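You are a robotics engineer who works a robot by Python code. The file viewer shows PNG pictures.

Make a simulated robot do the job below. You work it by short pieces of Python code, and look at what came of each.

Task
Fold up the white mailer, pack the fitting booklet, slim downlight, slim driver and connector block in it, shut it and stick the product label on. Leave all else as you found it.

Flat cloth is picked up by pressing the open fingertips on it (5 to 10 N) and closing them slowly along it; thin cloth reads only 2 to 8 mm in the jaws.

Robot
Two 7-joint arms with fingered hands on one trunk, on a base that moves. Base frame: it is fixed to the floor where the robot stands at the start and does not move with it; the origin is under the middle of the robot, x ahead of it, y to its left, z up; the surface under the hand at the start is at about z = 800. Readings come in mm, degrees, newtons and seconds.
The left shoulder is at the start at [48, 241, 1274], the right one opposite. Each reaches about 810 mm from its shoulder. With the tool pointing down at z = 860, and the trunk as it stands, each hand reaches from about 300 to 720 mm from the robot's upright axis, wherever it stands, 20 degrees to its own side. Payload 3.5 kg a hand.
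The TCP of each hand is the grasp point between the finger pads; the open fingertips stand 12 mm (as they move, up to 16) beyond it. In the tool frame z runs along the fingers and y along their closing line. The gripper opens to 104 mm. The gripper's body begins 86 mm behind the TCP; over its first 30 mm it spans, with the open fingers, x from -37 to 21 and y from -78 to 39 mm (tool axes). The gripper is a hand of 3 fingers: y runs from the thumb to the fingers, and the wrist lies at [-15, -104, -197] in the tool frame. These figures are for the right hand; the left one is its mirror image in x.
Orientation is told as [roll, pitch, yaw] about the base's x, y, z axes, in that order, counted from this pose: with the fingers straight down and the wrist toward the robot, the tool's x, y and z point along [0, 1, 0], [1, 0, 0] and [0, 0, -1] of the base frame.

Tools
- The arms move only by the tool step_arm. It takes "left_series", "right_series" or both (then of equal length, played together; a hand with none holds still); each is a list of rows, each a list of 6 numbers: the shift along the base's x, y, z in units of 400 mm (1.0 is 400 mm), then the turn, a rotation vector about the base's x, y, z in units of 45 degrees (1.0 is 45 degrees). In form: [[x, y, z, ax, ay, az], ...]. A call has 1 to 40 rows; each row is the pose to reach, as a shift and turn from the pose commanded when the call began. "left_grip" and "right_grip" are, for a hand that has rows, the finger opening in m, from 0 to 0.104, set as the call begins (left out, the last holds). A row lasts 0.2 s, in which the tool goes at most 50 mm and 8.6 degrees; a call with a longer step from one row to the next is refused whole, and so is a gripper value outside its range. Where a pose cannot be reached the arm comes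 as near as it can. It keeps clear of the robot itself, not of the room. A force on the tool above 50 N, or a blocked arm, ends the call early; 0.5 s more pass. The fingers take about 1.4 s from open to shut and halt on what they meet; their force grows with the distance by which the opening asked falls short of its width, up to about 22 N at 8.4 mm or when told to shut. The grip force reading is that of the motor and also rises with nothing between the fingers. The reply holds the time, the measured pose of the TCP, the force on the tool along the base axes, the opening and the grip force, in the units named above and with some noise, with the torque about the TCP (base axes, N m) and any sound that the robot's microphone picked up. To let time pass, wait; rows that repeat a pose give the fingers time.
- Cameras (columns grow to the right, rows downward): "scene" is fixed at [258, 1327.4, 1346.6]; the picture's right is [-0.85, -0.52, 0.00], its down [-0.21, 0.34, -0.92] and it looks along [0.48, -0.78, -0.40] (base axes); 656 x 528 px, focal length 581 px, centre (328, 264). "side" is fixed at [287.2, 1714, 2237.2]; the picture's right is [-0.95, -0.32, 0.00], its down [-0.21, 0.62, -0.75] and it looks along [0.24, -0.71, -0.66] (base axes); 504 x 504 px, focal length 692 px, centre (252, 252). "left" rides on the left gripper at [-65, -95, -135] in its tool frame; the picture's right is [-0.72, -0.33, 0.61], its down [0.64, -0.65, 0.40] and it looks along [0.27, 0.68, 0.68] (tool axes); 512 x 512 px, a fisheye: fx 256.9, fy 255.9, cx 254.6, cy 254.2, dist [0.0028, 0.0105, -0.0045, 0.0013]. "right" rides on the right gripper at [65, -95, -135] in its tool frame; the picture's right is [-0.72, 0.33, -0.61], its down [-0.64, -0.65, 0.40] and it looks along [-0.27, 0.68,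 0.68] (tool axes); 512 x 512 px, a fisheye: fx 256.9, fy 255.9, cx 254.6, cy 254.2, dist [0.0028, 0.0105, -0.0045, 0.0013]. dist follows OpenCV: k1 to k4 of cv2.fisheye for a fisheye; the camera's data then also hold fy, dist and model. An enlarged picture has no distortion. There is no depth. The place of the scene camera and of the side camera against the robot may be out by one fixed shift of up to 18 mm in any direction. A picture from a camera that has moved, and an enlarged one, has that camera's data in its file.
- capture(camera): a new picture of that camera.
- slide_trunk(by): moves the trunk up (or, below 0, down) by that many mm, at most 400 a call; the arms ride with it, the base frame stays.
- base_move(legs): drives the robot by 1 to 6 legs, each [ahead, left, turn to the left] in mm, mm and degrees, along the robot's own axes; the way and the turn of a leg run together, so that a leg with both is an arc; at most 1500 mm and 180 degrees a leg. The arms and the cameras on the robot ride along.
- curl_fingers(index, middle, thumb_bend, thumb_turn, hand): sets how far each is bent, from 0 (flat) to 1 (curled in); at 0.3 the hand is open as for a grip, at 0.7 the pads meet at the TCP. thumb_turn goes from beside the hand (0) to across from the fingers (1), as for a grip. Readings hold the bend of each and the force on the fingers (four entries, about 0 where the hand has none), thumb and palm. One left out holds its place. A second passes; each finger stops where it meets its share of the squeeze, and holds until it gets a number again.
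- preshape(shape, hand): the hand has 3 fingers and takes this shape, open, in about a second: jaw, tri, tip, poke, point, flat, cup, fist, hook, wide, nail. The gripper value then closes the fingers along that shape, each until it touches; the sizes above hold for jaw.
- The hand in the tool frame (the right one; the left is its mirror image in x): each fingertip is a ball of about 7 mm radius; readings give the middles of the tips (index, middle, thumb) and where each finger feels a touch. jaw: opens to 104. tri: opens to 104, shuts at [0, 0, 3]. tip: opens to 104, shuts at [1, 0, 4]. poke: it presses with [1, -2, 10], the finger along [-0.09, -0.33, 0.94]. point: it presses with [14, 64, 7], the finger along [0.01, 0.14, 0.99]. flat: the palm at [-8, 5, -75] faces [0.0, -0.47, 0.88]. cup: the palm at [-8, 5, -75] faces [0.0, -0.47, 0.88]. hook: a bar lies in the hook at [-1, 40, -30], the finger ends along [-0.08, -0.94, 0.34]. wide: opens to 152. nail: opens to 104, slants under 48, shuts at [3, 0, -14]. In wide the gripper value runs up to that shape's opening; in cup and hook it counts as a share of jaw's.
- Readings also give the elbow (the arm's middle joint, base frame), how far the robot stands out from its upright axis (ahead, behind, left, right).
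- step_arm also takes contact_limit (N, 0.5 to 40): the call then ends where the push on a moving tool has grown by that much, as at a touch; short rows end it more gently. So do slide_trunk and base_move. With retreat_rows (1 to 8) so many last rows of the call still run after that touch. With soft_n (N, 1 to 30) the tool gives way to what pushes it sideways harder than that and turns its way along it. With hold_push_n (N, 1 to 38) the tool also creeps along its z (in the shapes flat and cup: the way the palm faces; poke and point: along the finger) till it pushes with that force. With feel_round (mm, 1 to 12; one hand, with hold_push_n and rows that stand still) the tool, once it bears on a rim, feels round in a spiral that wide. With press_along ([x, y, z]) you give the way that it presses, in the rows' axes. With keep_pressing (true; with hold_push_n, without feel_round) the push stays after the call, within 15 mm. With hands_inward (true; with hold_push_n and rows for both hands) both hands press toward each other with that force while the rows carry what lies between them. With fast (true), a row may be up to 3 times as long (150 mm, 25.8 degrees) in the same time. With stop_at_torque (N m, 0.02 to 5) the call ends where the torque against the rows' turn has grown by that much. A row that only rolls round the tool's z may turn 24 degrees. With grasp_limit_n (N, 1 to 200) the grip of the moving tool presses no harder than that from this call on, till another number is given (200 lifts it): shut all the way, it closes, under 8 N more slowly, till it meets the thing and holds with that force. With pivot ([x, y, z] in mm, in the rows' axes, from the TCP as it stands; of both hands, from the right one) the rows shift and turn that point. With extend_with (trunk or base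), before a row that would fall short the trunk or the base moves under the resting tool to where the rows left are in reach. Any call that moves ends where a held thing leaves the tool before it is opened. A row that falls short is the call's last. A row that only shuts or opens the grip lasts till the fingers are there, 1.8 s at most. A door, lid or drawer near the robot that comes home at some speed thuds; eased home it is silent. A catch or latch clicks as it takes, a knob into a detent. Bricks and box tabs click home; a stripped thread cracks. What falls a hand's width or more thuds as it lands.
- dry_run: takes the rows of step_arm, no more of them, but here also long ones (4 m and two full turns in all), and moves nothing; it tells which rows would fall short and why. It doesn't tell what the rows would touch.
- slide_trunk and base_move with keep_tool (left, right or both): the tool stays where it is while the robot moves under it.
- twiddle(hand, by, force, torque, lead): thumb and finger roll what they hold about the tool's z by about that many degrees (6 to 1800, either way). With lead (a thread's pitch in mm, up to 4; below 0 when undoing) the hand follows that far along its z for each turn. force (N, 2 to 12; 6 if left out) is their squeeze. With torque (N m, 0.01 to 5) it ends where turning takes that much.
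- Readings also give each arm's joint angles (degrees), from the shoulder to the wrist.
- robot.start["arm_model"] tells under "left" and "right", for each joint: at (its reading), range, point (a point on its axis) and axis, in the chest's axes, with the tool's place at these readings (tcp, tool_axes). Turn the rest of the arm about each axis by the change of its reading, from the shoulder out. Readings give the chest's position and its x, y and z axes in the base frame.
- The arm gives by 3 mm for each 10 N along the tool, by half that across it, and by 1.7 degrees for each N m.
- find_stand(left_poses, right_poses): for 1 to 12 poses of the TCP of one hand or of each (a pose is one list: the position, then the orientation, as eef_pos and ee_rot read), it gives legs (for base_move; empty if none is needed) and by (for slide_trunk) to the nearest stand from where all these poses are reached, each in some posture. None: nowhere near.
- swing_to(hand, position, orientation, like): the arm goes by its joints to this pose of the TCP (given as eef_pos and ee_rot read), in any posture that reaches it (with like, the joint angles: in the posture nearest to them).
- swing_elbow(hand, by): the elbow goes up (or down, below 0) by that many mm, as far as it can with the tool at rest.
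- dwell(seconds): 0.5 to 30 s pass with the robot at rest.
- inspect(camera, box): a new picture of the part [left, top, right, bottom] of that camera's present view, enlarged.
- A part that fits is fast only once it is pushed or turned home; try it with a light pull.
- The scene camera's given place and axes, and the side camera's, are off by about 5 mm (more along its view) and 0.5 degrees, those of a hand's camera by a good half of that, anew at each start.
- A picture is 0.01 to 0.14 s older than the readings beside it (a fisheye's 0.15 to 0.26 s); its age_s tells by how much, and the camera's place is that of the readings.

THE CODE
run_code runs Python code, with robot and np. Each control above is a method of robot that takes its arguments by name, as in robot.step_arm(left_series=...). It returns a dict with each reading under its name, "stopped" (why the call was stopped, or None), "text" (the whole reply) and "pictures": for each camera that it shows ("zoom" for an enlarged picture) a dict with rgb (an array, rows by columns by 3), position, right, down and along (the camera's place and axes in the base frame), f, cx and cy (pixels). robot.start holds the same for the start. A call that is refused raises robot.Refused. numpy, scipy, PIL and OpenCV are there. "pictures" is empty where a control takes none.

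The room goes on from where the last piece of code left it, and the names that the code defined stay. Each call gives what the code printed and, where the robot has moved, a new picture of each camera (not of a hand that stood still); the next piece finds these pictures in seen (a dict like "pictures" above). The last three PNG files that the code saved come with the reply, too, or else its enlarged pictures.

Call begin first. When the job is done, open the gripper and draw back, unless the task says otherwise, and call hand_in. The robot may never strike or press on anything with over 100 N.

Request:
begin()

```text
The code runs in /workdir/runs/start0.
time: 0.0
left_eef_pos: [363.8, 308.4, 1005.9]
left_ee_rot: [0.1, -0.1, 0.0]
left_ft_force: [0.8, 0.2, -0.3]
left_wrist_torque: [-0.02, 0.0, 0.0]
left_grip_width: 103.8
left_gripper_force: 0.0
left_shape: jaw
left_bend: [0.3, 0.3, 0.3, 0.97]
left_finger forces: [0.0, 0.0, 0.0, 0.0, 0.0, 0.1]
left_fingertips: [[-5.9, 57.4, 2.6], [10.5, 58.8, 4.3], [-0.2, -58.9, 2.8]]
left_joint angles: [0.3, 38.9, 7.6, 143.3, 34.1, -96.7, 26.4]
left_elbow: [59.2, 433.1, 1041.8]
right_eef_pos: [548.6, -92.8, 1008.5]
right_ee_rot: [0.0, 0.0, 0.0]
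right_ft_force: [0.0, 0.4, -0.5]
right_wrist_torque: [0.01, 0.03, 0.01]
right_grip_width: 103.5
right_gripper_force: 0.0
right_shape: jaw
right_bend: [0.3, 0.3, 0.3, 0.97]
right_finger forces: [0.0, 0.0, 0.1, 0.0, 0.0, 0.0]
right_fingertips: [[6.1, 58.2, 3.7], [-10.8, 58.5, 4.6], [-0.1, -58.9, 1.6]]
right_joint angles: [49.4, 13.1, -41.2, 98.3, 15.1, -95.5, 42.1]
right_elbow: [274.2, -291.6, 1079.8]
trunk travel left (down, up): [-370.0, 384.0]
robot x, y, heading: [-1.2, 0.9, 0.1]
stands out: [625.0, 240.0, 508.0, 359.0]
chest position: [27.4, 1.0, 1276.3]
chest axes: [[0.9969, 0.0, -0.0783], [0.0, 1.0, 0.0], [0.0783, 0.0, 0.9969]]
at 0 s; pictures: scene, right, left, side
```

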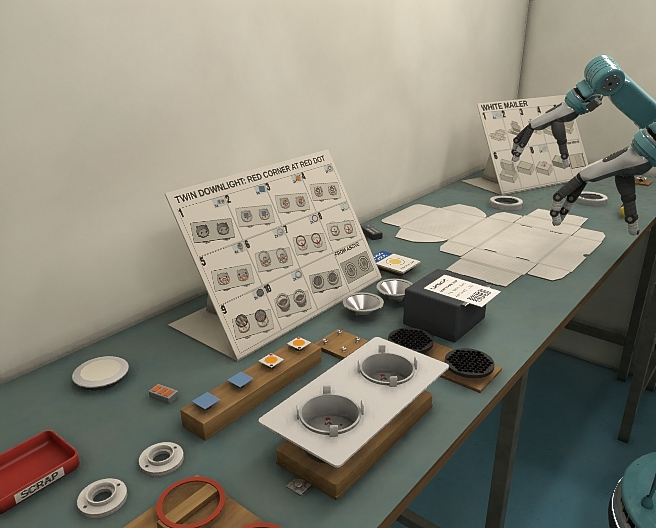

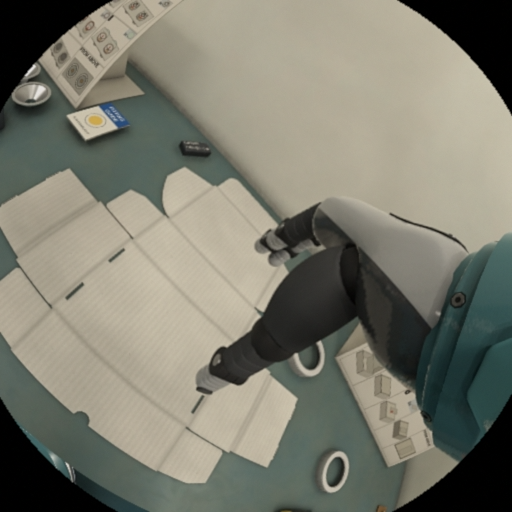

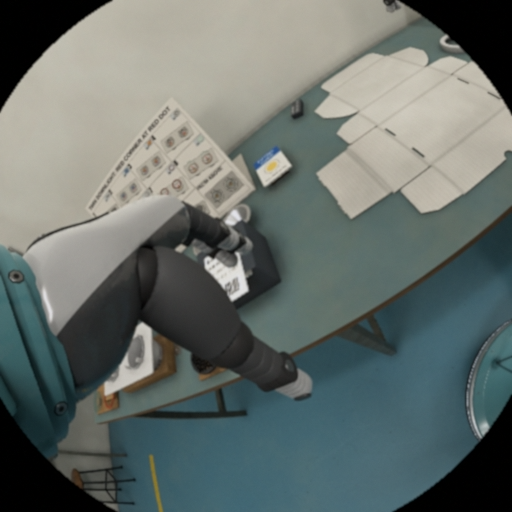

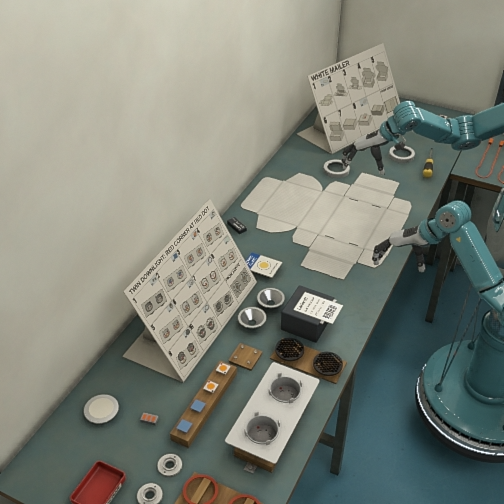

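```python
from PIL import Image
def save(p,name):
    Image.fromarray(p['rgb'] if isinstance(p,dict) else p).save(name)
print(robot.start.keys())
r=robot.inspect(camera='side',box=[295,35,410,155]); save(r['pictures']['zoom'],'a.png'); print(r['pictures']['zoom']['rgb'].shape, r['text'])
r=robot.inspect(camera='scene',box=[470,85,600,200]); save(r['pictures']['zoom'],'b.png')
r=robot.inspect(camera='side',box=[220,150,430,300]); save(r['pictures']['zoom'],'c.png')
for k,v in robot.start['pictures'].items():
    print(k,{a:b for a,b in v.items() if a!='rgb'})
print(robot.start['arm_model'])
```

```text
dict_keys(['stopped', 'text', 'time', 'left_eef_pos', 'left_ee_rot', 'left_ft_force', 'left_wrist_torque', 'left_grip_width', 'left_gripper_force', 'left_shape', 'left_bend', 'left_finger forces', 'left_fingertips', 'left_joint angles', 'left_elbow', 'right_eef_pos', 'right_ee_rot', 'right_ft_force', 'right_wrist_torque', 'right_grip_width', 'right_gripper_force', 'right_shape', 'right_bend', 'right_finger forces', 'right_fingertips', 'right_joint angles', 'right_elbow', 'trunk travel left (down, up)', 'robot x, y, heading', 'stands out', 'chest position', 'chest axes', 'pictures', 'arm_model'])
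(504, 504, 3) 4.20 times; it has an f, cx and cy of its own
scene {'position': array([ 258. , 1327.4, 1346.6]), 'right': array([-0.8536, -0.521 ,  0.    ]), 'down': array([-0.209 ,  0.3424, -0.916 ]), 'along': array([ 0.4772, -0.7819, -0.4011]), 'f': 581.2, 'cx': 328.0, 'cy': 264.0, 'age_s': 0.068}
right {'position': array([ 452.2,  -28.3, 1142.6]), 'right': array([ 0.3262, -0.7185,  0.6142]), 'down': array([-0.652 , -0.6415, -0.4041]), 'along': array([ 0.6845, -0.2686, -0.6777]), 'f': 256.9, 'cx': 254.6, 'cy': 254.2, 'fy': 255.9, 'dist': array([ 0.0028,  0.0105, -0.0045,  0.0013]), 'model': 'fisheye', 'age_s': 0.193}
left {'position': array([ 267.9,  244.3, 1139.7]), 'right': array([-0.3248, -0.7192, -0.6142]), 'down': array([-0.653 ,  0.6403, -0.4045]), 'along': array([ 0.6842,  0.2697, -0.6776]), 'f': 256.9, 'cx': 254.6, 'cy': 254.2, 'fy': 255.9, 'dist': array([ 0.0028,  0.0105, -0.0045,  0.0013]), 'model': 'fisheye', 'age_s': 0.161}
side {'position': array([ 287.2, 1714. , 2237.2]), 'right': array([-0.9458, -0.3247,  0.    ]), 'down': array([-0.2146,  0.625 , -0.7506]), 'along': array([ 0.2437, -0.7099, -0.6608]), 'f': 692.4, 'cx': 252.0, 'cy': 252.0, 'age_s': 0.042}
{'left': {'at': [0.34, 38.92, 7.63, 143.27, 34.06, -96.72, 26.41], 'range': [[-66.0, 170.0], [-23.0, 147.0], [-147.0, 147.0], [2.0, 144.0], [-164.0, 164.0], [-115.0, 115.0], [-172.0, 172.0]], 'point': [[20.0, 173.5, 0.0], [20.0, 240.5, 0.0], [20.4, 297.4, -70.4], [49.8, 433.0, -232.1], [125.2, 406.8, -183.1], [236.6, 323.1, -54.9], [273.1, 323.1, -96.1]], 'axis': [[0.0, -1.0, 0.0], [1.0, 0.0, 0.0059], [-0.0046, -0.6283, 0.778], [0.1364, -0.7711, -0.6219], [-0.5887, 0.4418, -0.6769], [-0.3332, -0.8956, -0.2947], [-0.6625, 0.0, 0.749]], 'slides': [False, False, False, False, False, False, False], 'tcp': [356.2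, 308.0, -243.4], 'tool_axes': [[0.0, 1.0, 0.0], [0.9969, 0.0, 0.0783], [0.0783, 0.0, -0.9969]]}, 'right': {'at': [49.41, 13.1, -41.23, 98.33, 15.13, -95.51, 42.11], 'range': [[-66.0, 170.0], [-23.0, 147.0], [-147.0, 147.0], [2.0, 144.0], [-164.0, 164.0], [-115.0, 115.0], [-172.0, 172.0]], 'point': [[20.0, -173.5, 0.0], [20.0, -240.5, 0.0], [86.9, -261.0, -57.3], [260.4, -290.4, -177.5], [327.5, -234.7, -143.6], [420.1, -108.2, -37.5], [456.6, -108.2, -78.7]], 'axis': [[0.0, -1.0, 0.0], [-0.6507, 0.0, -0.7594], [0.7396, -0.2266, -0.6337], [0.2994, -0.7325, 0.6114], [0.4892, 0.668, 0.5607], [0.5028, -0.7414, 0.4445], [0.6623, 0.0, -0.7492]], 'slides': [False, False, False, False, False, False, False], 'tcp': [539.6, -93.1, -226.0], 'tool_axes': [[-0.0005, 1.0, -0.0004], [0.997, 0.0006, 0.078], [0.078, -0.0004, -0.997]]}}
at 0 s; pictures: a.png, b.png, c.png
```

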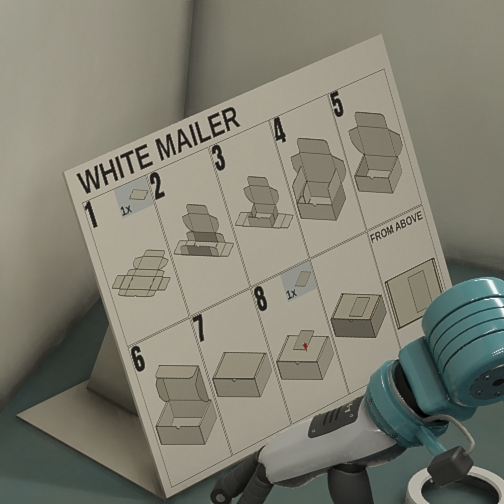

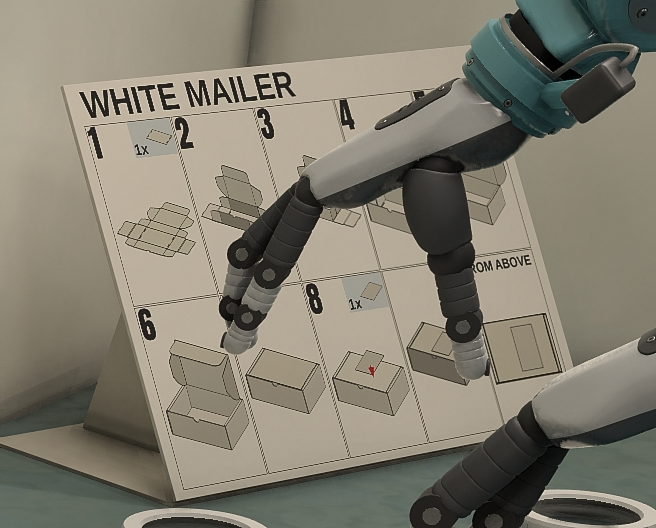

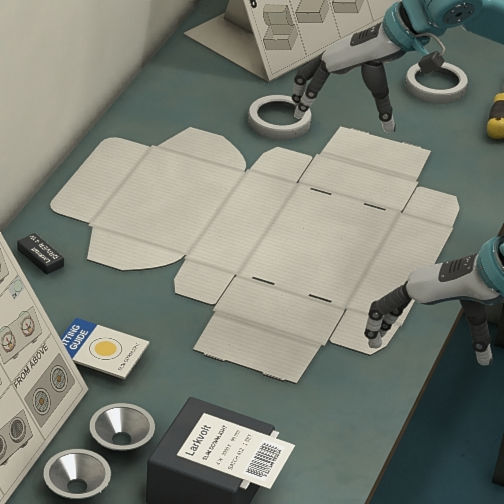

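```python
r=robot.inspect(camera='side',box=[310,60,360,110]); save(r['pictures']['zoom'],'a.png'); print(r['text'])
r=robot.inspect(camera='side',box=[345,50,395,100]); save(r['pictures']['zoom'],'b.png')
r=robot.inspect(camera='side',box=[325,90,400,145]); save(r['pictures']['zoom'],'c.png')
```

```text
10.08 times; it has an f, cx and cy of its own
at 0 s; pictures: a.png, b.png, c.png
```

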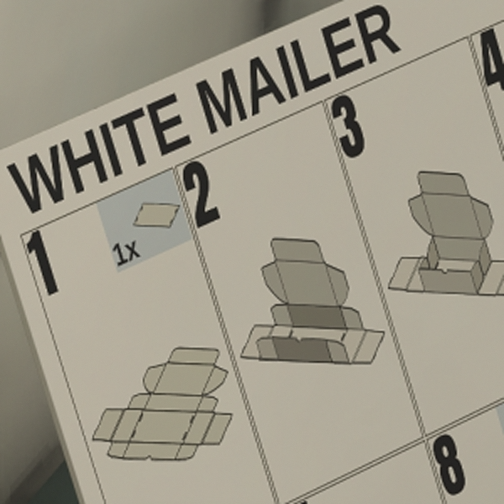

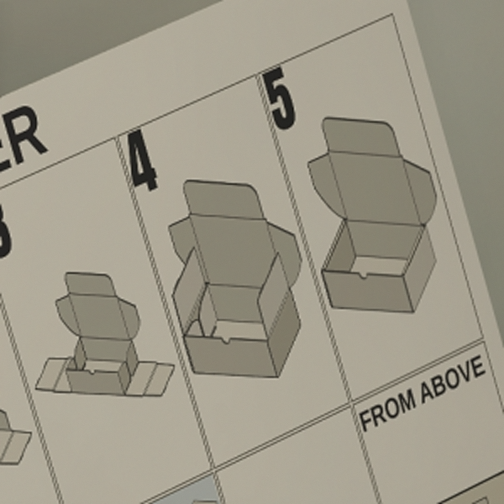

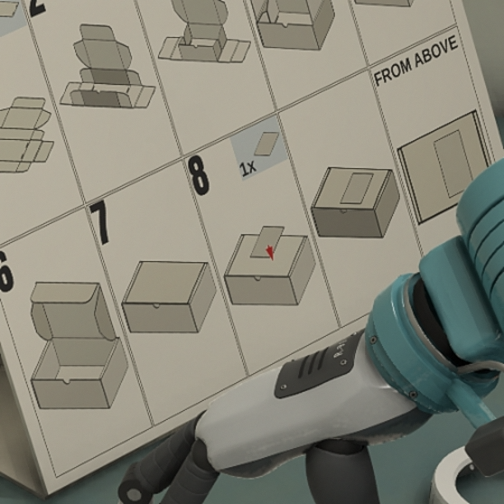

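```python
r=robot.inspect(camera='side',box=[70,370,190,490]); save(r['pictures']['zoom'],'a.png'); print(r['text'])
r=robot.inspect(camera='scene',box=[350,200,510,350]); save(r['pictures']['zoom'],'b.png')
r=robot.inspect(camera='scene',box=[50,330,230,470]); save(r['pictures']['zoom'],'c.png')
```

```text
4.20 times; it has an f, cx and cy of its own
at 0 s; pictures: a.png, b.png, c.png
```

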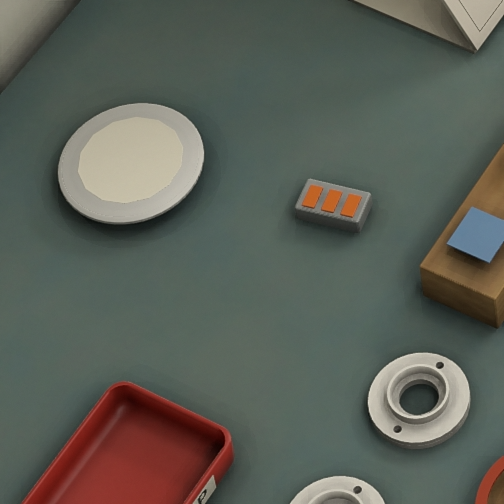

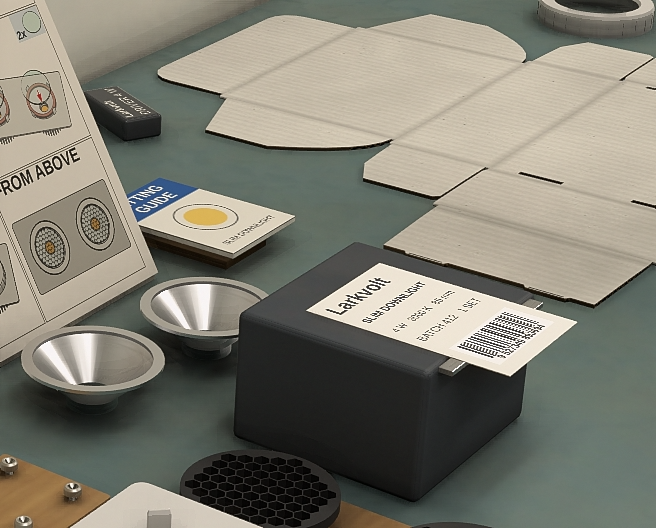

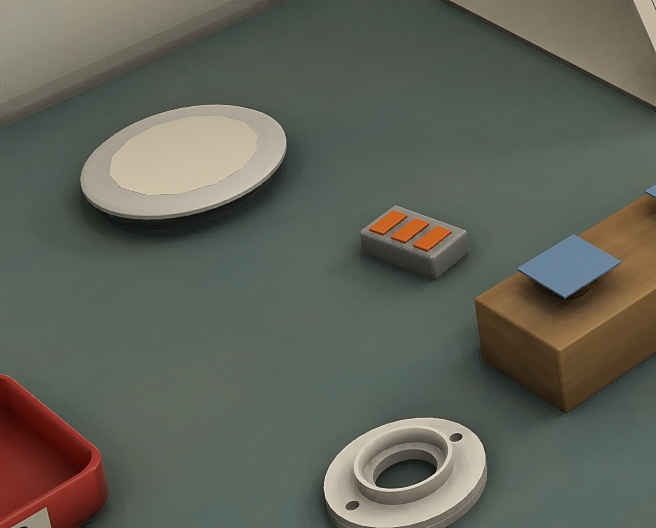

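```python
r=robot.inspect(camera='side',box=[370,90,504,224]); save(r['pictures']['zoom'],'a.png'); print(r['text'])
r=robot.inspect(camera='right',box=[0,160,320,480]); save(r['pictures']['zoom'],'b.png'); print({a:b for a,b in r['pictures']['zoom'].items() if a!='rgb'})
r=robot.inspect(camera='left',box=[290,20,512,242]); save(r['pictures']['zoom'],'c.png')
```

```text
3.76 times; it has an f, cx and cy of its own
{'position': array([ 452.2,  -28.3, 1142.6]), 'right': array([ 0.3262, -0.7185,  0.6142]), 'down': array([-0.652 , -0.6415, -0.4041]), 'along': array([ 0.6845, -0.2686, -0.6777]), 'f': 186.6, 'cx': 399.8, 'cy': 111.8, 'age_s': 0.193}
at 0 s; pictures: a.png, b.png, c.png
```

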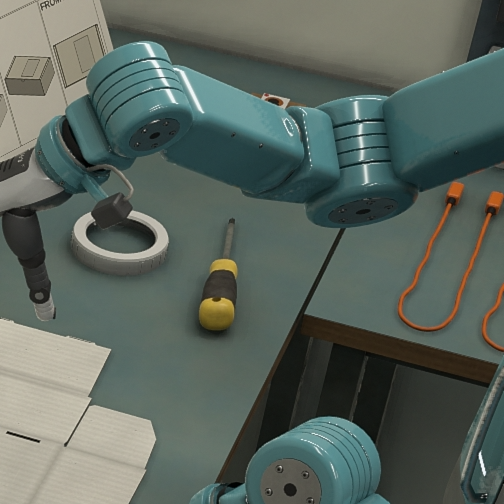

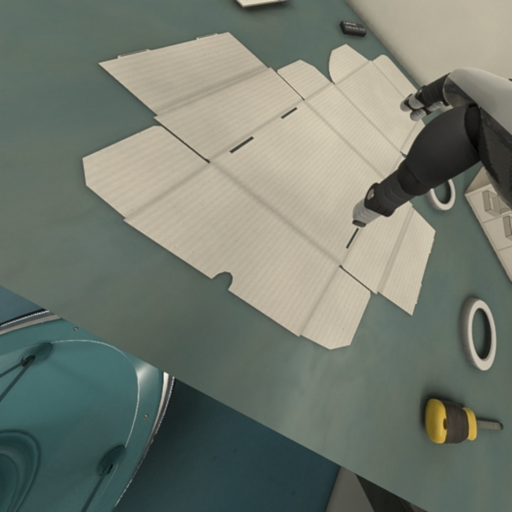

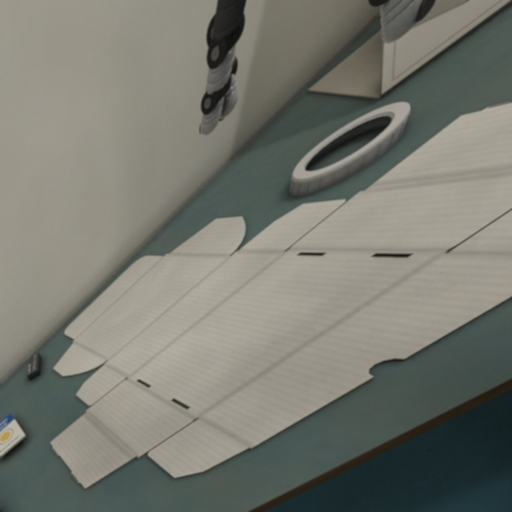

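```python
import cv2, json
from PIL import ImageDraw
from scipy.spatial.transform import Rotation as Rot
def proj(c,P):
    P=np.asarray(P,float); d=P-c['position']
    x=d@c['right']; y=d@c['down']; z=d@c['along']
    if c.get('model')=='fisheye':
        r=np.hypot(x,y); th=np.arctan2(r,z); k=c['dist']
        td=th*(1+k[0]*th**2+k[1]*th**4+k[2]*th**6+k[3]*th**8)
        s=td/np.maximum(r,1e-9)
        return np.stack([c['cx']+c['f']*x*s,c['cy']+c['fy']*y*s],-1)
    z=np.where(z>1e-6,z,1e-6)
    return np.stack([c['cx']+c['f']*x/z,c['cy']+c['f']*y/z],-1)
def ray(c,u,v):
    if c.get('model')=='fisheye':
        a=(u-c['cx'])/c['f']; b=(v-c['cy'])/c['fy']; td=np.hypot(a,b); k=c['dist']; th=td
        for i in range(20):
            th=td/(1+k[0]*th**2+k[1]*th**4+k[2]*th**6+k[3]*th**8)
        d=c['along']*np.cos(th)+(c['right']*a+c['down']*b)/max(td,1e-9)*np.sin(th)
    else:
        d=c['along']+c['right']*(u-c['cx'])/c['f']+c['down']*(v-c['cy'])/c['f']
    return d/np.linalg.norm(d)
def onz(c,u,v,z):
    d=ray(c,u,v); return c['position']+d*(z-c['position'][2])/d[2]
def tri(obs):
    A=np.zeros((3,3)); b=np.zeros(3)
    for c,u,v in obs:
        d=ray(c,u,v); M=np.eye(3)-np.outer(d,d); A+=M; b+=M@c['position']
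    p=np.linalg.solve(A,b)
    return p,[float(np.linalg.norm((np.eye(3)-np.outer(ray(c,u,v),ray(c,u,v)))@(p-c['position']))) for c,u,v in obs]
def ortho(c,x0,x1,y0,y1,z,s=1.5,grid=50,name=None):
    # picture: up = +x, left = +y
    H=int((x1-x0)*s); W=int((y1-y0)*s)
    X=x1-(np.arange(H)+.5)/s; Y=y1-(np.arange(W)+.5)/s
    XX,YY=np.meshgrid(X,Y,indexing='ij')
    uv=proj(c,np.stack([XX,YY,np.full_like(XX,z)],-1)).astype(np.float32)
    im=cv2.remap(np.ascontiguousarray(c['rgb']),uv[...,0]-0.5*(c.get('model')!='fisheye'),uv[...,1]-0.5*(c.get('model')!='fisheye'),cv2.INTER_CUBIC)
    im=Image.fromarray(im); d=ImageDraw.Draw(im,'RGBA')
    if grid:
        for x in np.arange(np.ceil(x0/grid)*grid,x1,grid):
            d.line([(0,(x1-x)*s),(W,(x1-x)*s)],fill=(255,0,0,70)); d.text((2,(x1-x)*s),str(int(x)),fill=(255,255,0,255))
        for y in np.arange(np.ceil(y0/grid)*grid,y1,grid):
            d.line([((y1-y)*s,0),((y1-y)*s,H)],fill=(255,0,0,70)); d.text(((y1-y)*s+2,2),str(int(y)),fill=(255,255,0,255))
    if name: im.save(name)
    return im
P0=robot.start['pictures']
ortho(P0['right'],300,950,-400,300,803,1.5,50,'a.png')
ortho(P0['left'],300,950,-300,500,803,1.3,50,'b.png')
ortho(P0['side'],250,1050,-600,1100,803,0.8,100,'c.png')
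```

```text
at 0 s; pictures: a.png, b.png, c.png
```

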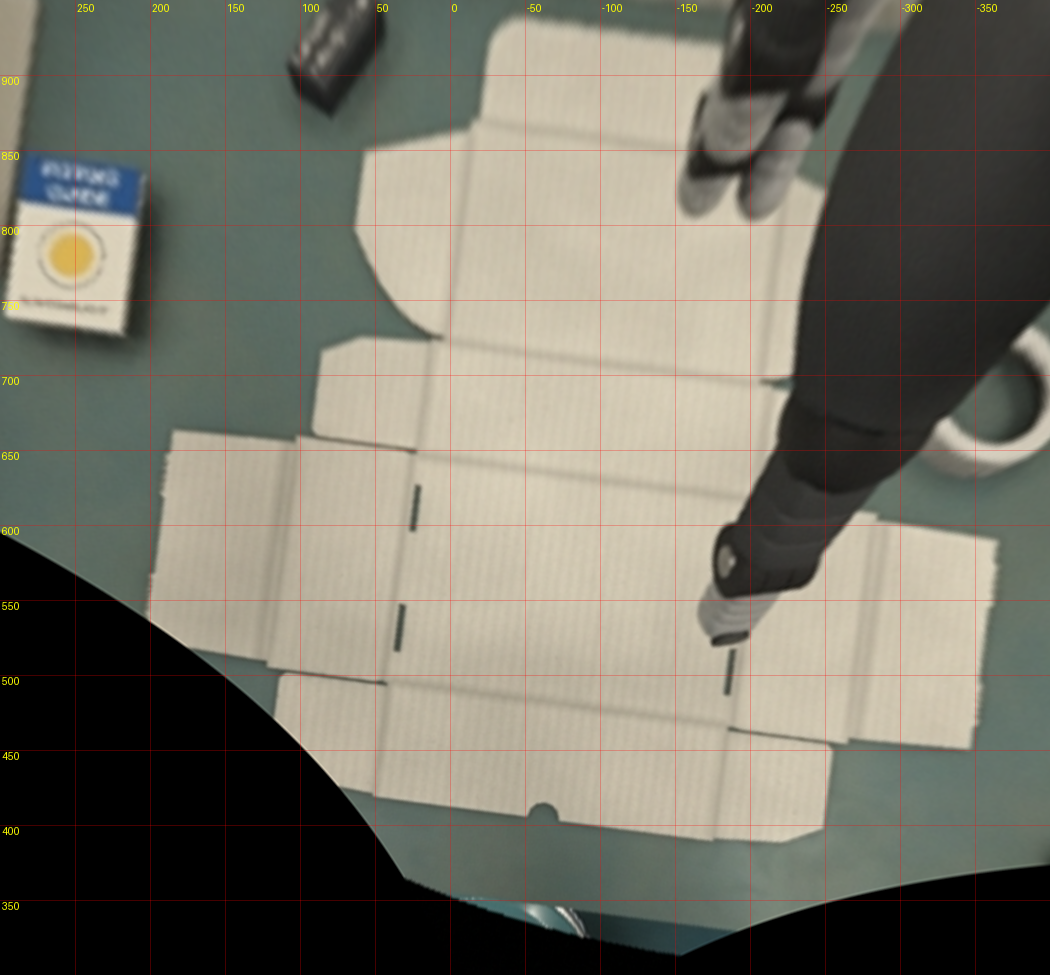

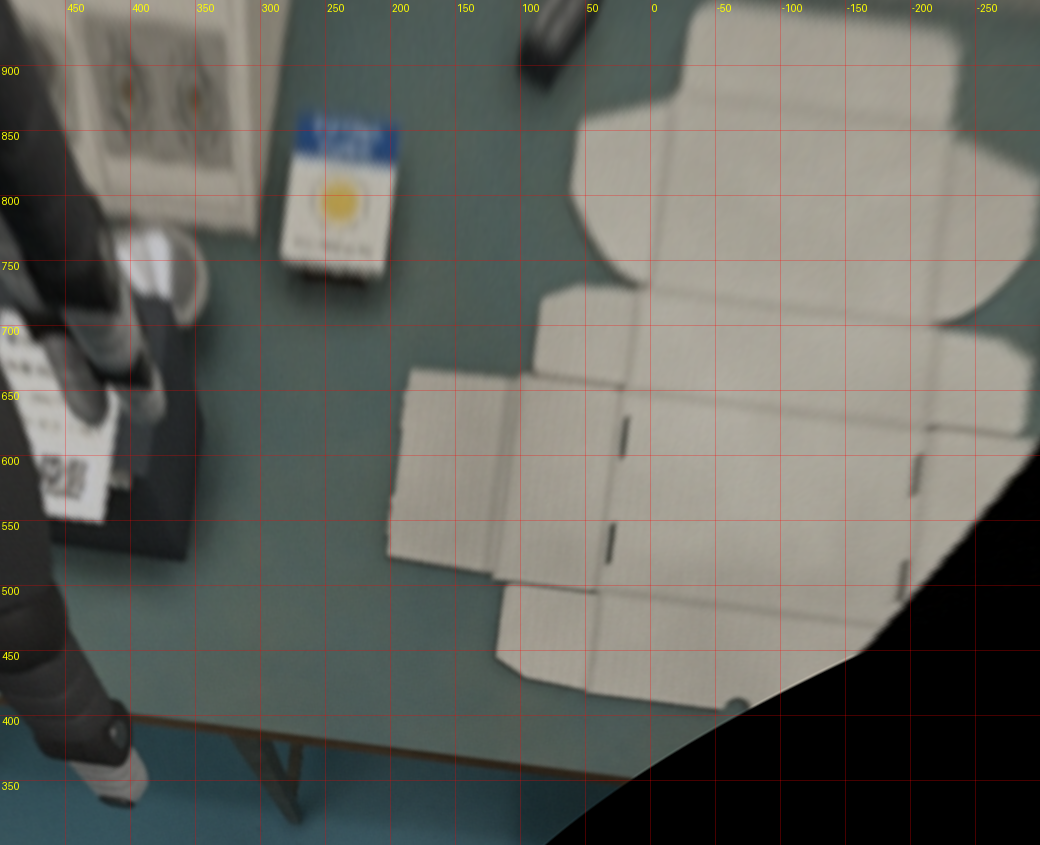

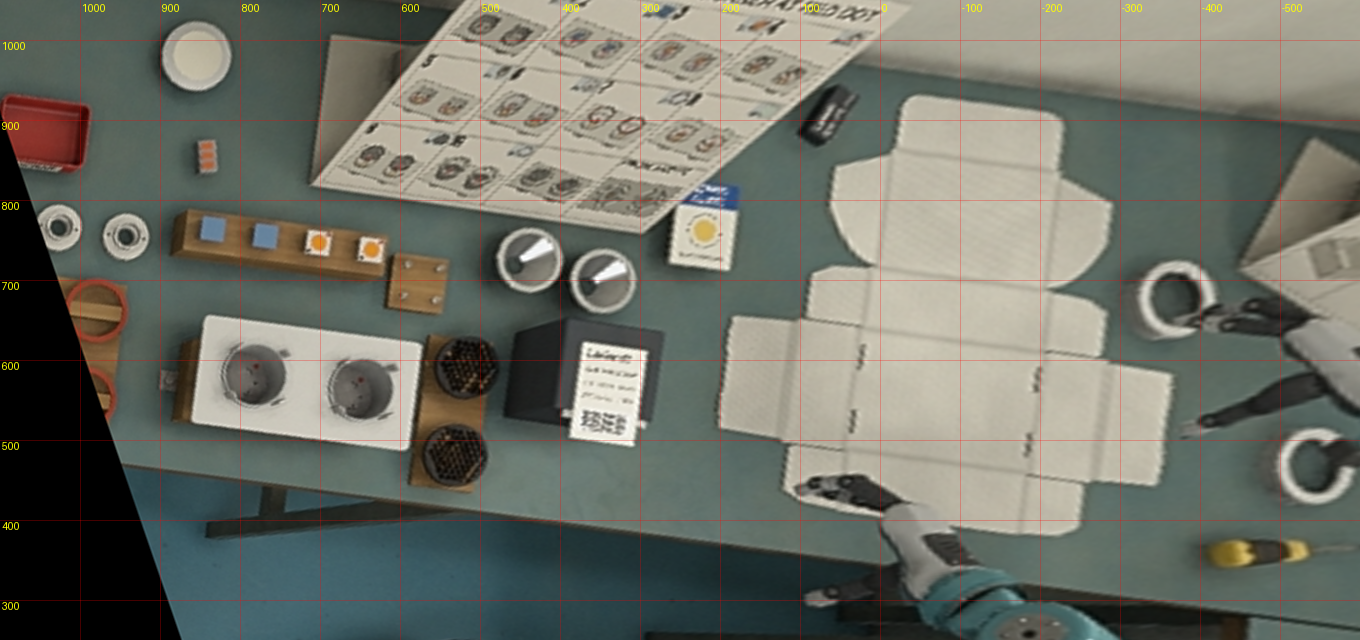

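```python
R0=np.array([[0,1,0],[1,0,0],[0,0,-1.]]).T
S=dict(robot.start)
def upd(r):
    for k,v in r.items():
        if k not in('pictures',): S[k]=v
    return r
def rpy2R(e): return Rot.from_euler('xyz',e,degrees=True).as_matrix()@R0
def R2rpy(R): return Rot.from_matrix(R@R0.T).as_euler('xyz',degrees=True)
def pose(h): return np.array(S[h+'_eef_pos'],float),rpy2R(S[h+'_ee_rot'])
def st(h):
    print(h,'pos',S[h+'_eef_pos'],'rot',S[h+'_ee_rot'],'F',S[h+'_ft_force'],'w',S[h+'_grip_width'],'ff',S.get(h+'_finger forces'),'q',S[h+'_joint angles'],'stop',S.get('stopped'))
def zoomat(cam,P,half,name=None):
    c=robot.capture(camera=cam)['pictures'][cam] if cam in('left','right') else P0[cam]
    u,v=proj(c,P); H,W=c['rgb'].shape[:2]
    u=np.clip(u,half,W-half); v=np.clip(v,half,H-half)
    z=robot.inspect(camera=cam,box=[int(u-half),int(v-half),int(u+half),int(v+half)])['pictures']['zoom']
    if name: save(z,name)
    return z
ims=[]
for sh in ['jaw','nail','poke','point','flat','hook']:
    r=upd(robot.preshape(shape=sh,hand='left'))
    print(sh,r['left_fingertips'],r['left_bend'],r['left_grip_width'])
    z=zoomat('scene',pose('left')[0]+[-30,0,50],75)
    ims.append(cv2.resize(z['rgb'],(420,420)))
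save(np.vstack([np.hstack(ims[:3]),np.hstack(ims[3:])]),'a.png')
print(r['text'])
```

```text
jaw [[-5.9, 57.4, 2.6], [10.5, 58.8, 4.3], [-0.2, -58.9, 2.8]] [0.3, 0.3, 0.3, 0.97] 103.8
nail [[-1.0, 58.0, 2.6], [9.6, -3.0, -42.2], [-0.2, -58.9, 2.8]] [0.31, 0.9, 0.3, 0.97] 103.1
poke [[-1.6, 7.1, 4.7], [9.2, -3.3, -45.0], [-10.7, 2.1, -37.4]] [0.65, 0.92, 1.0, 0.93] 0.2
point [[-14.6, 67.5, -2.6], [10.3, -7.4, -51.4], [-18.4, 33.2, -27.3]] [0.25, 0.96, 0.99, 0.61] 0.2
flat [[-10.5, 95.0, -22.2], [11.0, 97.9, -10.8], [-42.8, 55.1, -46.9]] [0.01, 0.06, 0.34, 0.22] 0.2
hook [[-8.0, 35.2, -15.4], [11.4, 39.0, -8.6], [-48.1, 49.6, -43.1]] [0.57, 0.5, 0.76, 0.12] 40.1
time: 6.8
left_eef_pos: [363.8, 308.4, 1005.9]
left_ee_rot: [0.1, -0.1, 0.0]
left_ft_force: [0.2, 1.0, -0.4]
left_wrist_torque: [0.02, 0.01, -0.02]
left_grip_width: 40.1
left_gripper_force: 0.0
left_shape: hook
left_bend: [0.57, 0.5, 0.76, 0.12]
left_finger forces: [0.0, 0.1, 0.1, 0.0, 0.0, 0.1]
left_fingertips: [[-8.0, 35.2, -15.4], [11.4, 39.0, -8.6], [-48.1, 49.6, -43.1]]
left_joint angles: [0.3, 38.9, 7.6, 143.3, 34.1, -96.7, 26.4]
left_elbow: [59.2, 433.1, 1041.8]
right_eef_pos: [548.6, -92.8, 1008.5]
right_ee_rot: [0.0, 0.0, 0.0]
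right_ft_force: [-0.1, 0.7, -0.6]
right_wrist_torque: [0.01, 0.02, 0.0]
right_grip_width: 103.5
right_gripper_force: 0.1
right_shape: jaw
right_bend: [0.3, 0.3, 0.3, 0.97]
right_finger forces: [0.0, 0.0, 0.0, 0.0, 0.0, 0.0]
right_fingertips: [[6.1, 58.2, 3.7], [-10.8, 58.5, 4.6], [-0.1, -58.9, 1.6]]
right_joint angles: [49.4, 13.1, -41.2, 98.3, 15.1, -95.5, 42.1]
right_elbow: [274.2, -291.6, 1079.8]
trunk travel left (down, up): [-370.0, 384.0]
robot x, y, heading: [-1.2, 0.9, 0.1]
stands out: [625.0, 240.0, 508.0, 359.0]
chest position: [27.4, 1.0, 1276.3]
chest axes: [[0.9969, 0.0, -0.0783], [0.0, 1.0, 0.0], [0.0783, 0.0, 0.9969]]
at 7 s; pictures: scene, left, side, a.png
```

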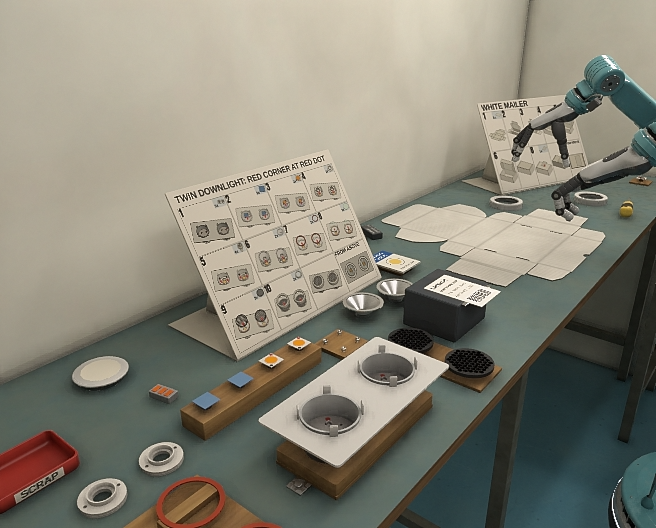

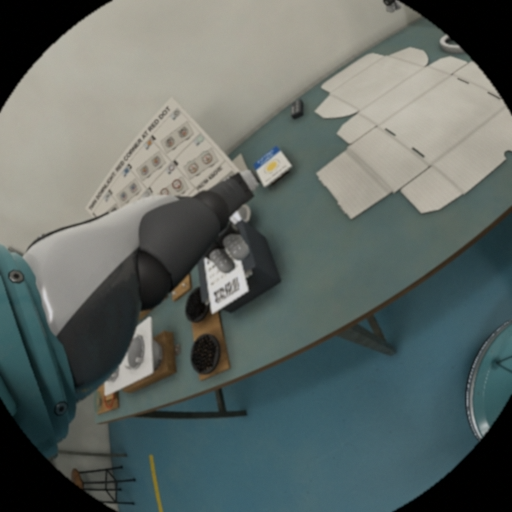

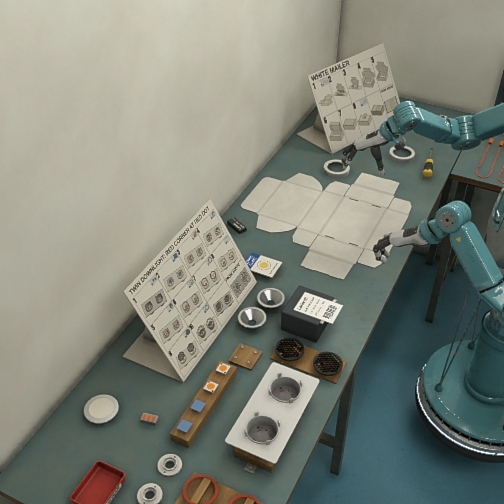

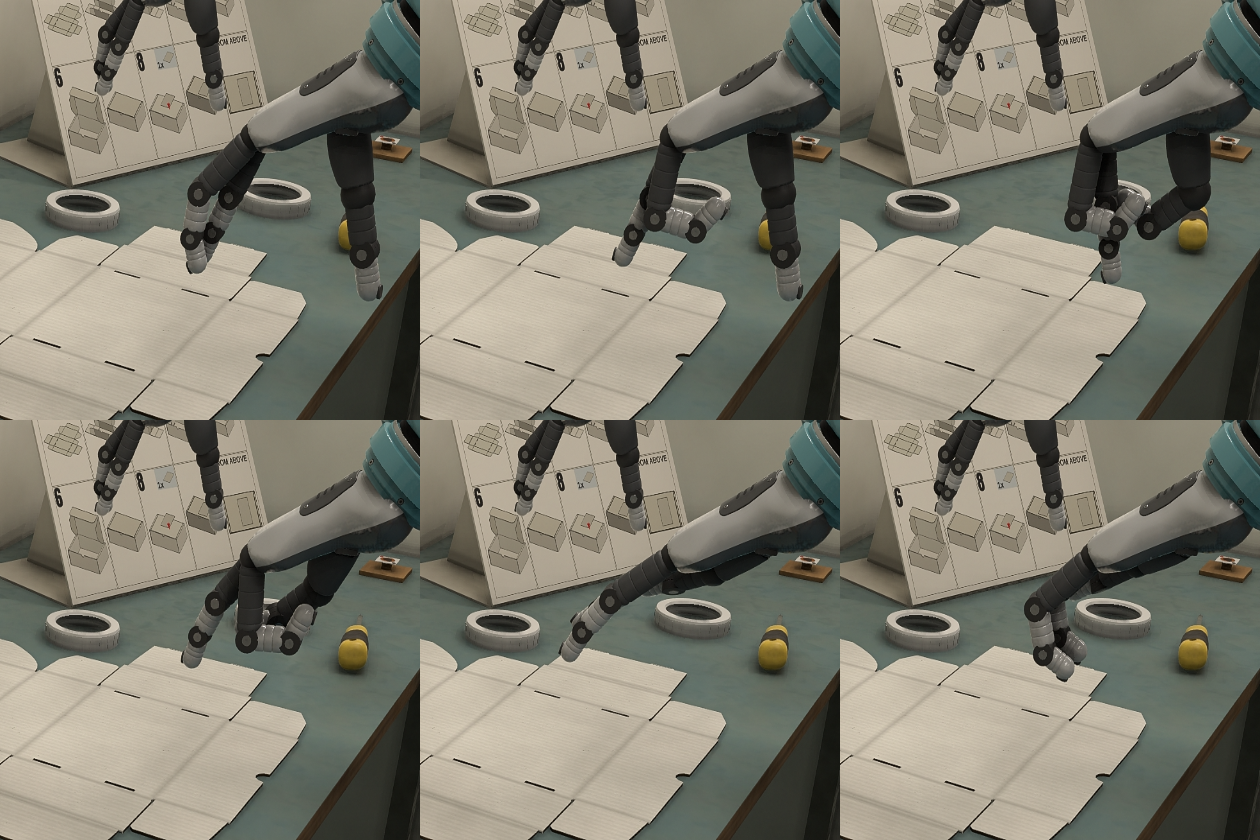

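```python
Z6=[0,0,0,0,0,0]
def grip(h,w,n=1,**kw):
    return upd(robot.step_arm(**{h+'_series':[Z6]*n,h+'_grip':w/1000.},**kw))
upd(robot.preshape(shape='nail',hand='left'))
ims=[]
for w in [60,46,35,20,10,0]:
    r=grip('left',w,3)
    print(w,r['left_fingertips'],r['left_bend'],r['left_grip_width'])
    z=zoomat('scene',pose('left')[0]+[0,0,20],45)
    ims.append(cv2.resize(z['rgb'],(420,420)))
save(np.vstack([np.hstack(ims[:3]),np.hstack(ims[3:])]),'a.png')
r=robot.inspect(camera='scene',box=[440,215,550,303]); save(r['pictures']['zoom'],'b.png')
r=robot.inspect(camera='scene',box=[510,205,620,293]); save(r['pictures']['zoom'],'c.png')
```

```text
60 [[-0.3, 36.5, -4.6], [9.1, -3.1, -46.8], [0.3, -38.1, -5.7]] [0.51, 0.93, 0.38, 1.0] 60.0
46 [[-0.6, 29.8, -12.8], [9.1, -3.9, -47.1], [-0.9, -30.6, -14.9]] [0.61, 0.93, 0.39, 1.0] 46.1
35 [[-1.6, 25.2, -13.9], [9.1, -3.9, -47.1], [-1.1, -25.5, -15.3]] [0.68, 0.93, 0.47, 1.0] 35.2
20 [[-2.0, 16.5, -13.1], [9.1, -3.9, -47.1], [-2.1, -19.1, -14.8]] [0.72, 0.93, 0.5, 1.0] 19.0
10 [[-4.4, 12.3, -13.2], [9.1, -3.9, -47.1], [-3.1, -13.6, -14.9]] [0.74, 0.93, 0.5, 1.0] 9.3
0 [[-5.0, 2.8, -14.7], [9.6, -3.9, -52.3], [-3.5, -7.1, -15.1]] [0.77, 0.96, 0.51, 1.0] 0.0
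at 16 s; pictures: scene, left, side, a.png, b.png, c.png
```

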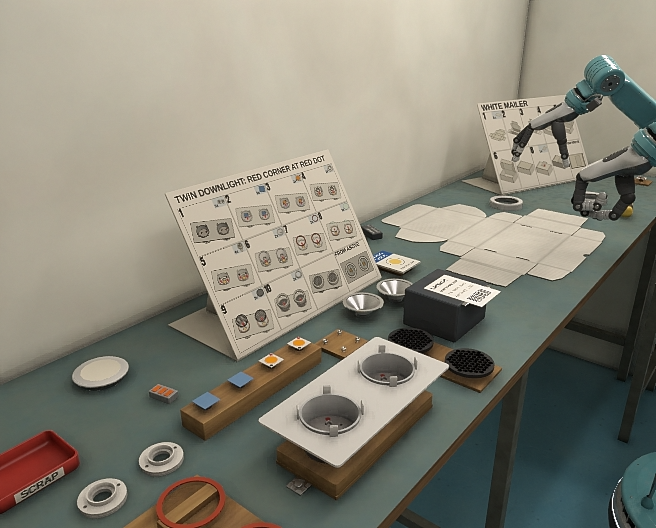

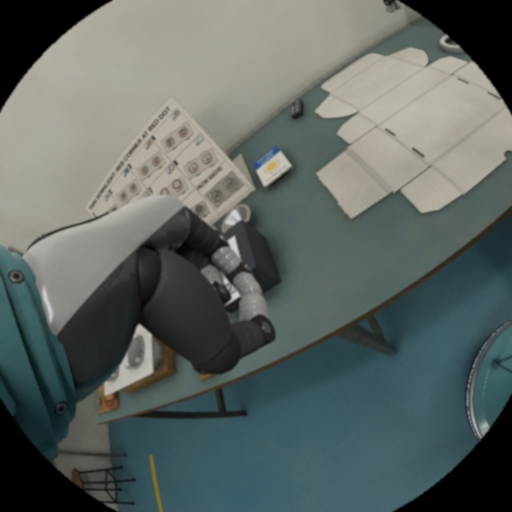

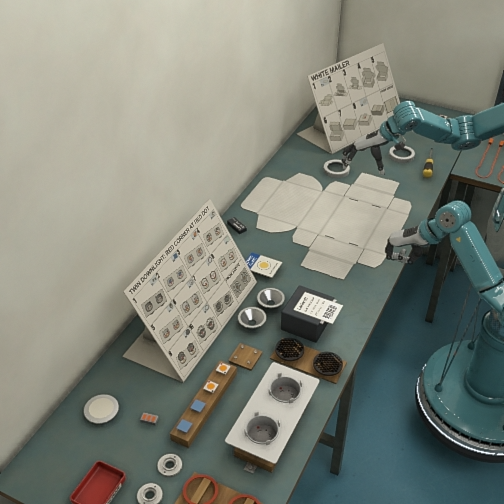

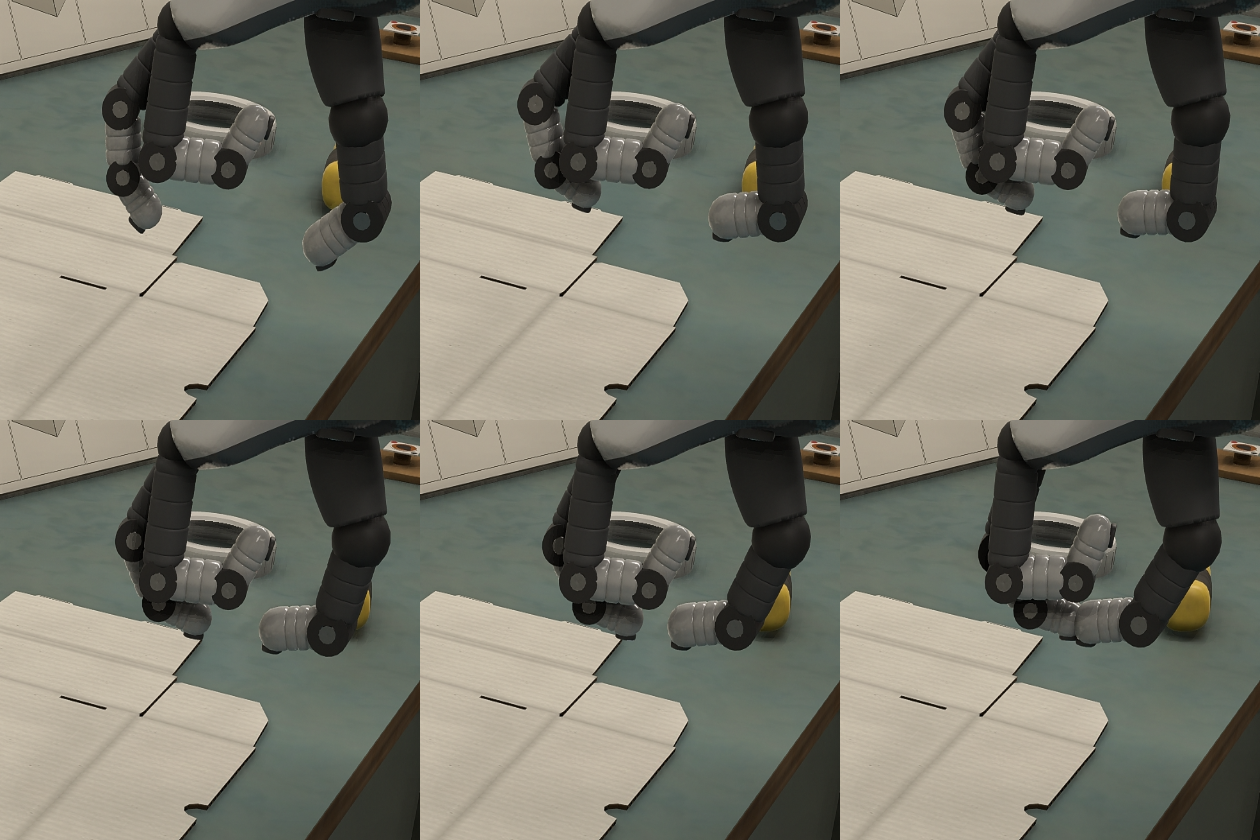

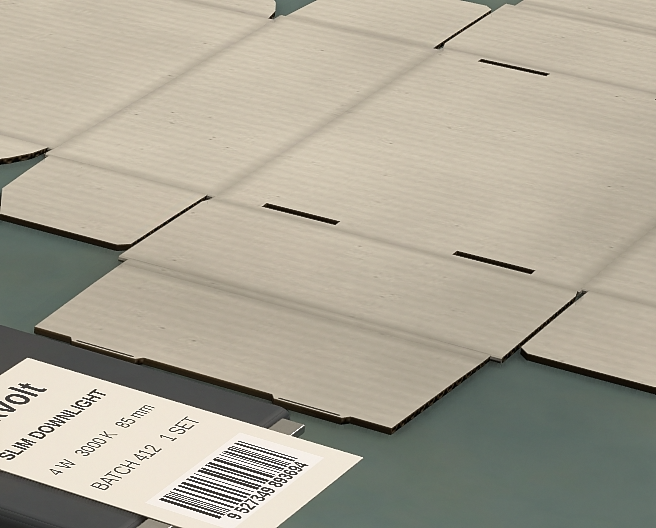

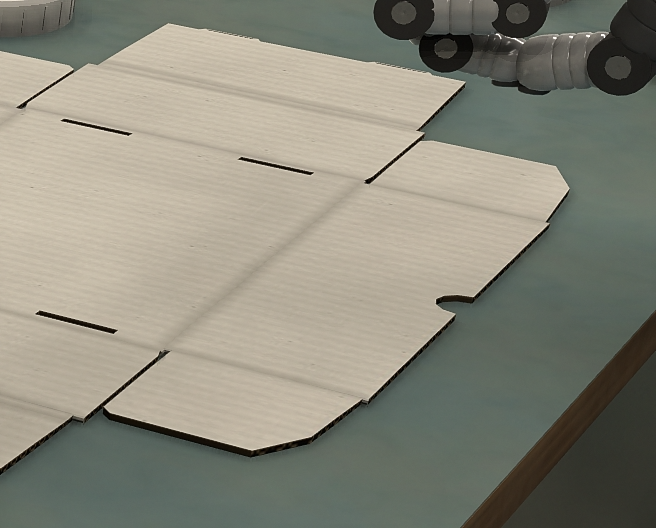

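```python
from scipy.optimize import least_squares
AM=robot.start['arm_model']
def chest():
    return np.array(S['chest position'],float),np.array(S['chest axes'],float).T
def fk(h,q,ch=None):
    m=AM[h]; cp,cR=ch or chest()
    R=np.eye(3); t=np.zeros(3); pts=[]
    for i in range(7):
        p=np.array(m['point'][i]); a=np.array(m['axis'][i]); a=a/np.linalg.norm(a)
        pts.append(cp+cR@(R@p+t))
        Ri=Rot.from_rotvec(a*np.radians(q[i]-m['at'][i])).as_matrix()
        t=R@(p-Ri@p)+t; R=R@Ri
    return cp+cR@(R@np.array(m['tcp'])+t), cR@R@np.array(m['tool_axes']).T, np.array(pts)
def ik(h,p,R,q0=None,ch=None,w=0.02):
    q0=np.array(S[h+'_joint angles'] if q0 is None else q0,float); rg=np.array(AM[h]['range'])
    lo,hi=rg[:,0]+1,rg[:,1]-1
    def f(q):
        a,b,_=fk(h,q,ch)
        return np.r_[a-p,3*np.degrees(Rot.from_matrix(b@R.T).as_rotvec()),w*(q-q0)]
    s=least_squares(f,np.clip(q0,lo+.1,hi-.1),bounds=(lo,hi),max_nfev=60)
    return s.x,np.linalg.norm(s.fun[:3]),np.linalg.norm(s.fun[3:6])/3
for h in ('left','right'):
    print(fk(h,S[h+'_joint angles'])[0],pose(h)[0])
    p,R=pose(h); print(((fk(h,S[h+'_joint angles'])[2]-p)@R).round(0))
upd(robot.preshape(shape='poke',hand='left'))
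upd(robot.preshape(shape='poke',hand='right'))
r=upd(robot.base_move(legs=[[0,-10,-7.4]])); print(r['text'])
```

```text
[ 363.15031376  308.5170336  1005.53903447] [ 363.8  308.4 1005.9]
[[-133. -316. -270.]
 [ -66. -316. -270.]
 [ -10. -321. -199.]
 [ 126. -305.  -35.]
 [  99. -226.  -78.]
 [  16. -105. -197.]
 [  16.  -72. -153.]]
[ 547.79879018  -92.34569869 1008.67950574] [ 548.6  -92.8 1008.5]
[[ -80. -501. -266.]
 [-147. -501. -266.]
 [-167. -439. -204.]
 [-197. -276.  -70.]
 [-141. -206.  -99.]
 [ -15. -105. -197.]
 [ -15.  -72. -154.]]
time: 20.8
left_eef_pos: [400.5, 249.1, 1005.1]
left_ee_rot: [0.0, 0.1, -7.4]
left_ft_force: [0.0, -0.1, -0.4]
left_wrist_torque: [0.0, -0.01, 0.0]
left_grip_width: 0.0
left_gripper_force: 0.1
left_shape: poke
left_bend: [0.71, 0.93, 1.0, 1.0]
left_finger forces: [0.1, 0.0, 0.0, 0.1, 0.0, 0.0]
left_fingertips: [[-2.1, 0.7, 3.2], [8.5, -4.1, -47.4], [-6.2, -2.7, -41.6]]
left_joint angles: [0.4, 38.9, 7.6, 143.3, 34.0, -96.7, 26.4]
left_elbow: [115.0, 410.6, 1042.2]
right_eef_pos: [532.1, -171.9, 1007.3]
right_ee_rot: [0.0, 0.0, -7.2]
right_ft_force: [0.6, 0.3, 0.2]
right_wrist_torque: [-0.01, 0.01, 0.03]
right_grip_width: 0.2
right_gripper_force: 0.1
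right_shape: poke
right_bend: [0.71, 0.93, 1.0, 1.0]
right_finger forces: [0.0, 0.0, 0.0, 0.0, 0.1, 0.0]
right_fingertips: [[1.4, 1.3, 3.2], [-9.2, -4.8, -46.4], [6.6, -2.9, -40.8]]
right_joint angles: [49.4, 13.1, -41.2, 98.4, 15.1, -95.5, 42.1]
right_elbow: [236.5, -332.9, 1080.3]
trunk travel left (down, up): [-370.0, 384.0]
robot x, y, heading: [-2.5, -9.3, -7.3]
stands out: [591.0, 240.0, 508.0, 359.0]
chest position: [28.4, -13.4, 1276.0]
chest axes: [[0.9889, -0.1265, -0.0783], [0.1269, 0.9919, -0.0002], [0.0777, -0.0098, 0.9969]]
at 21 s; pictures: scene, right, left, side
```

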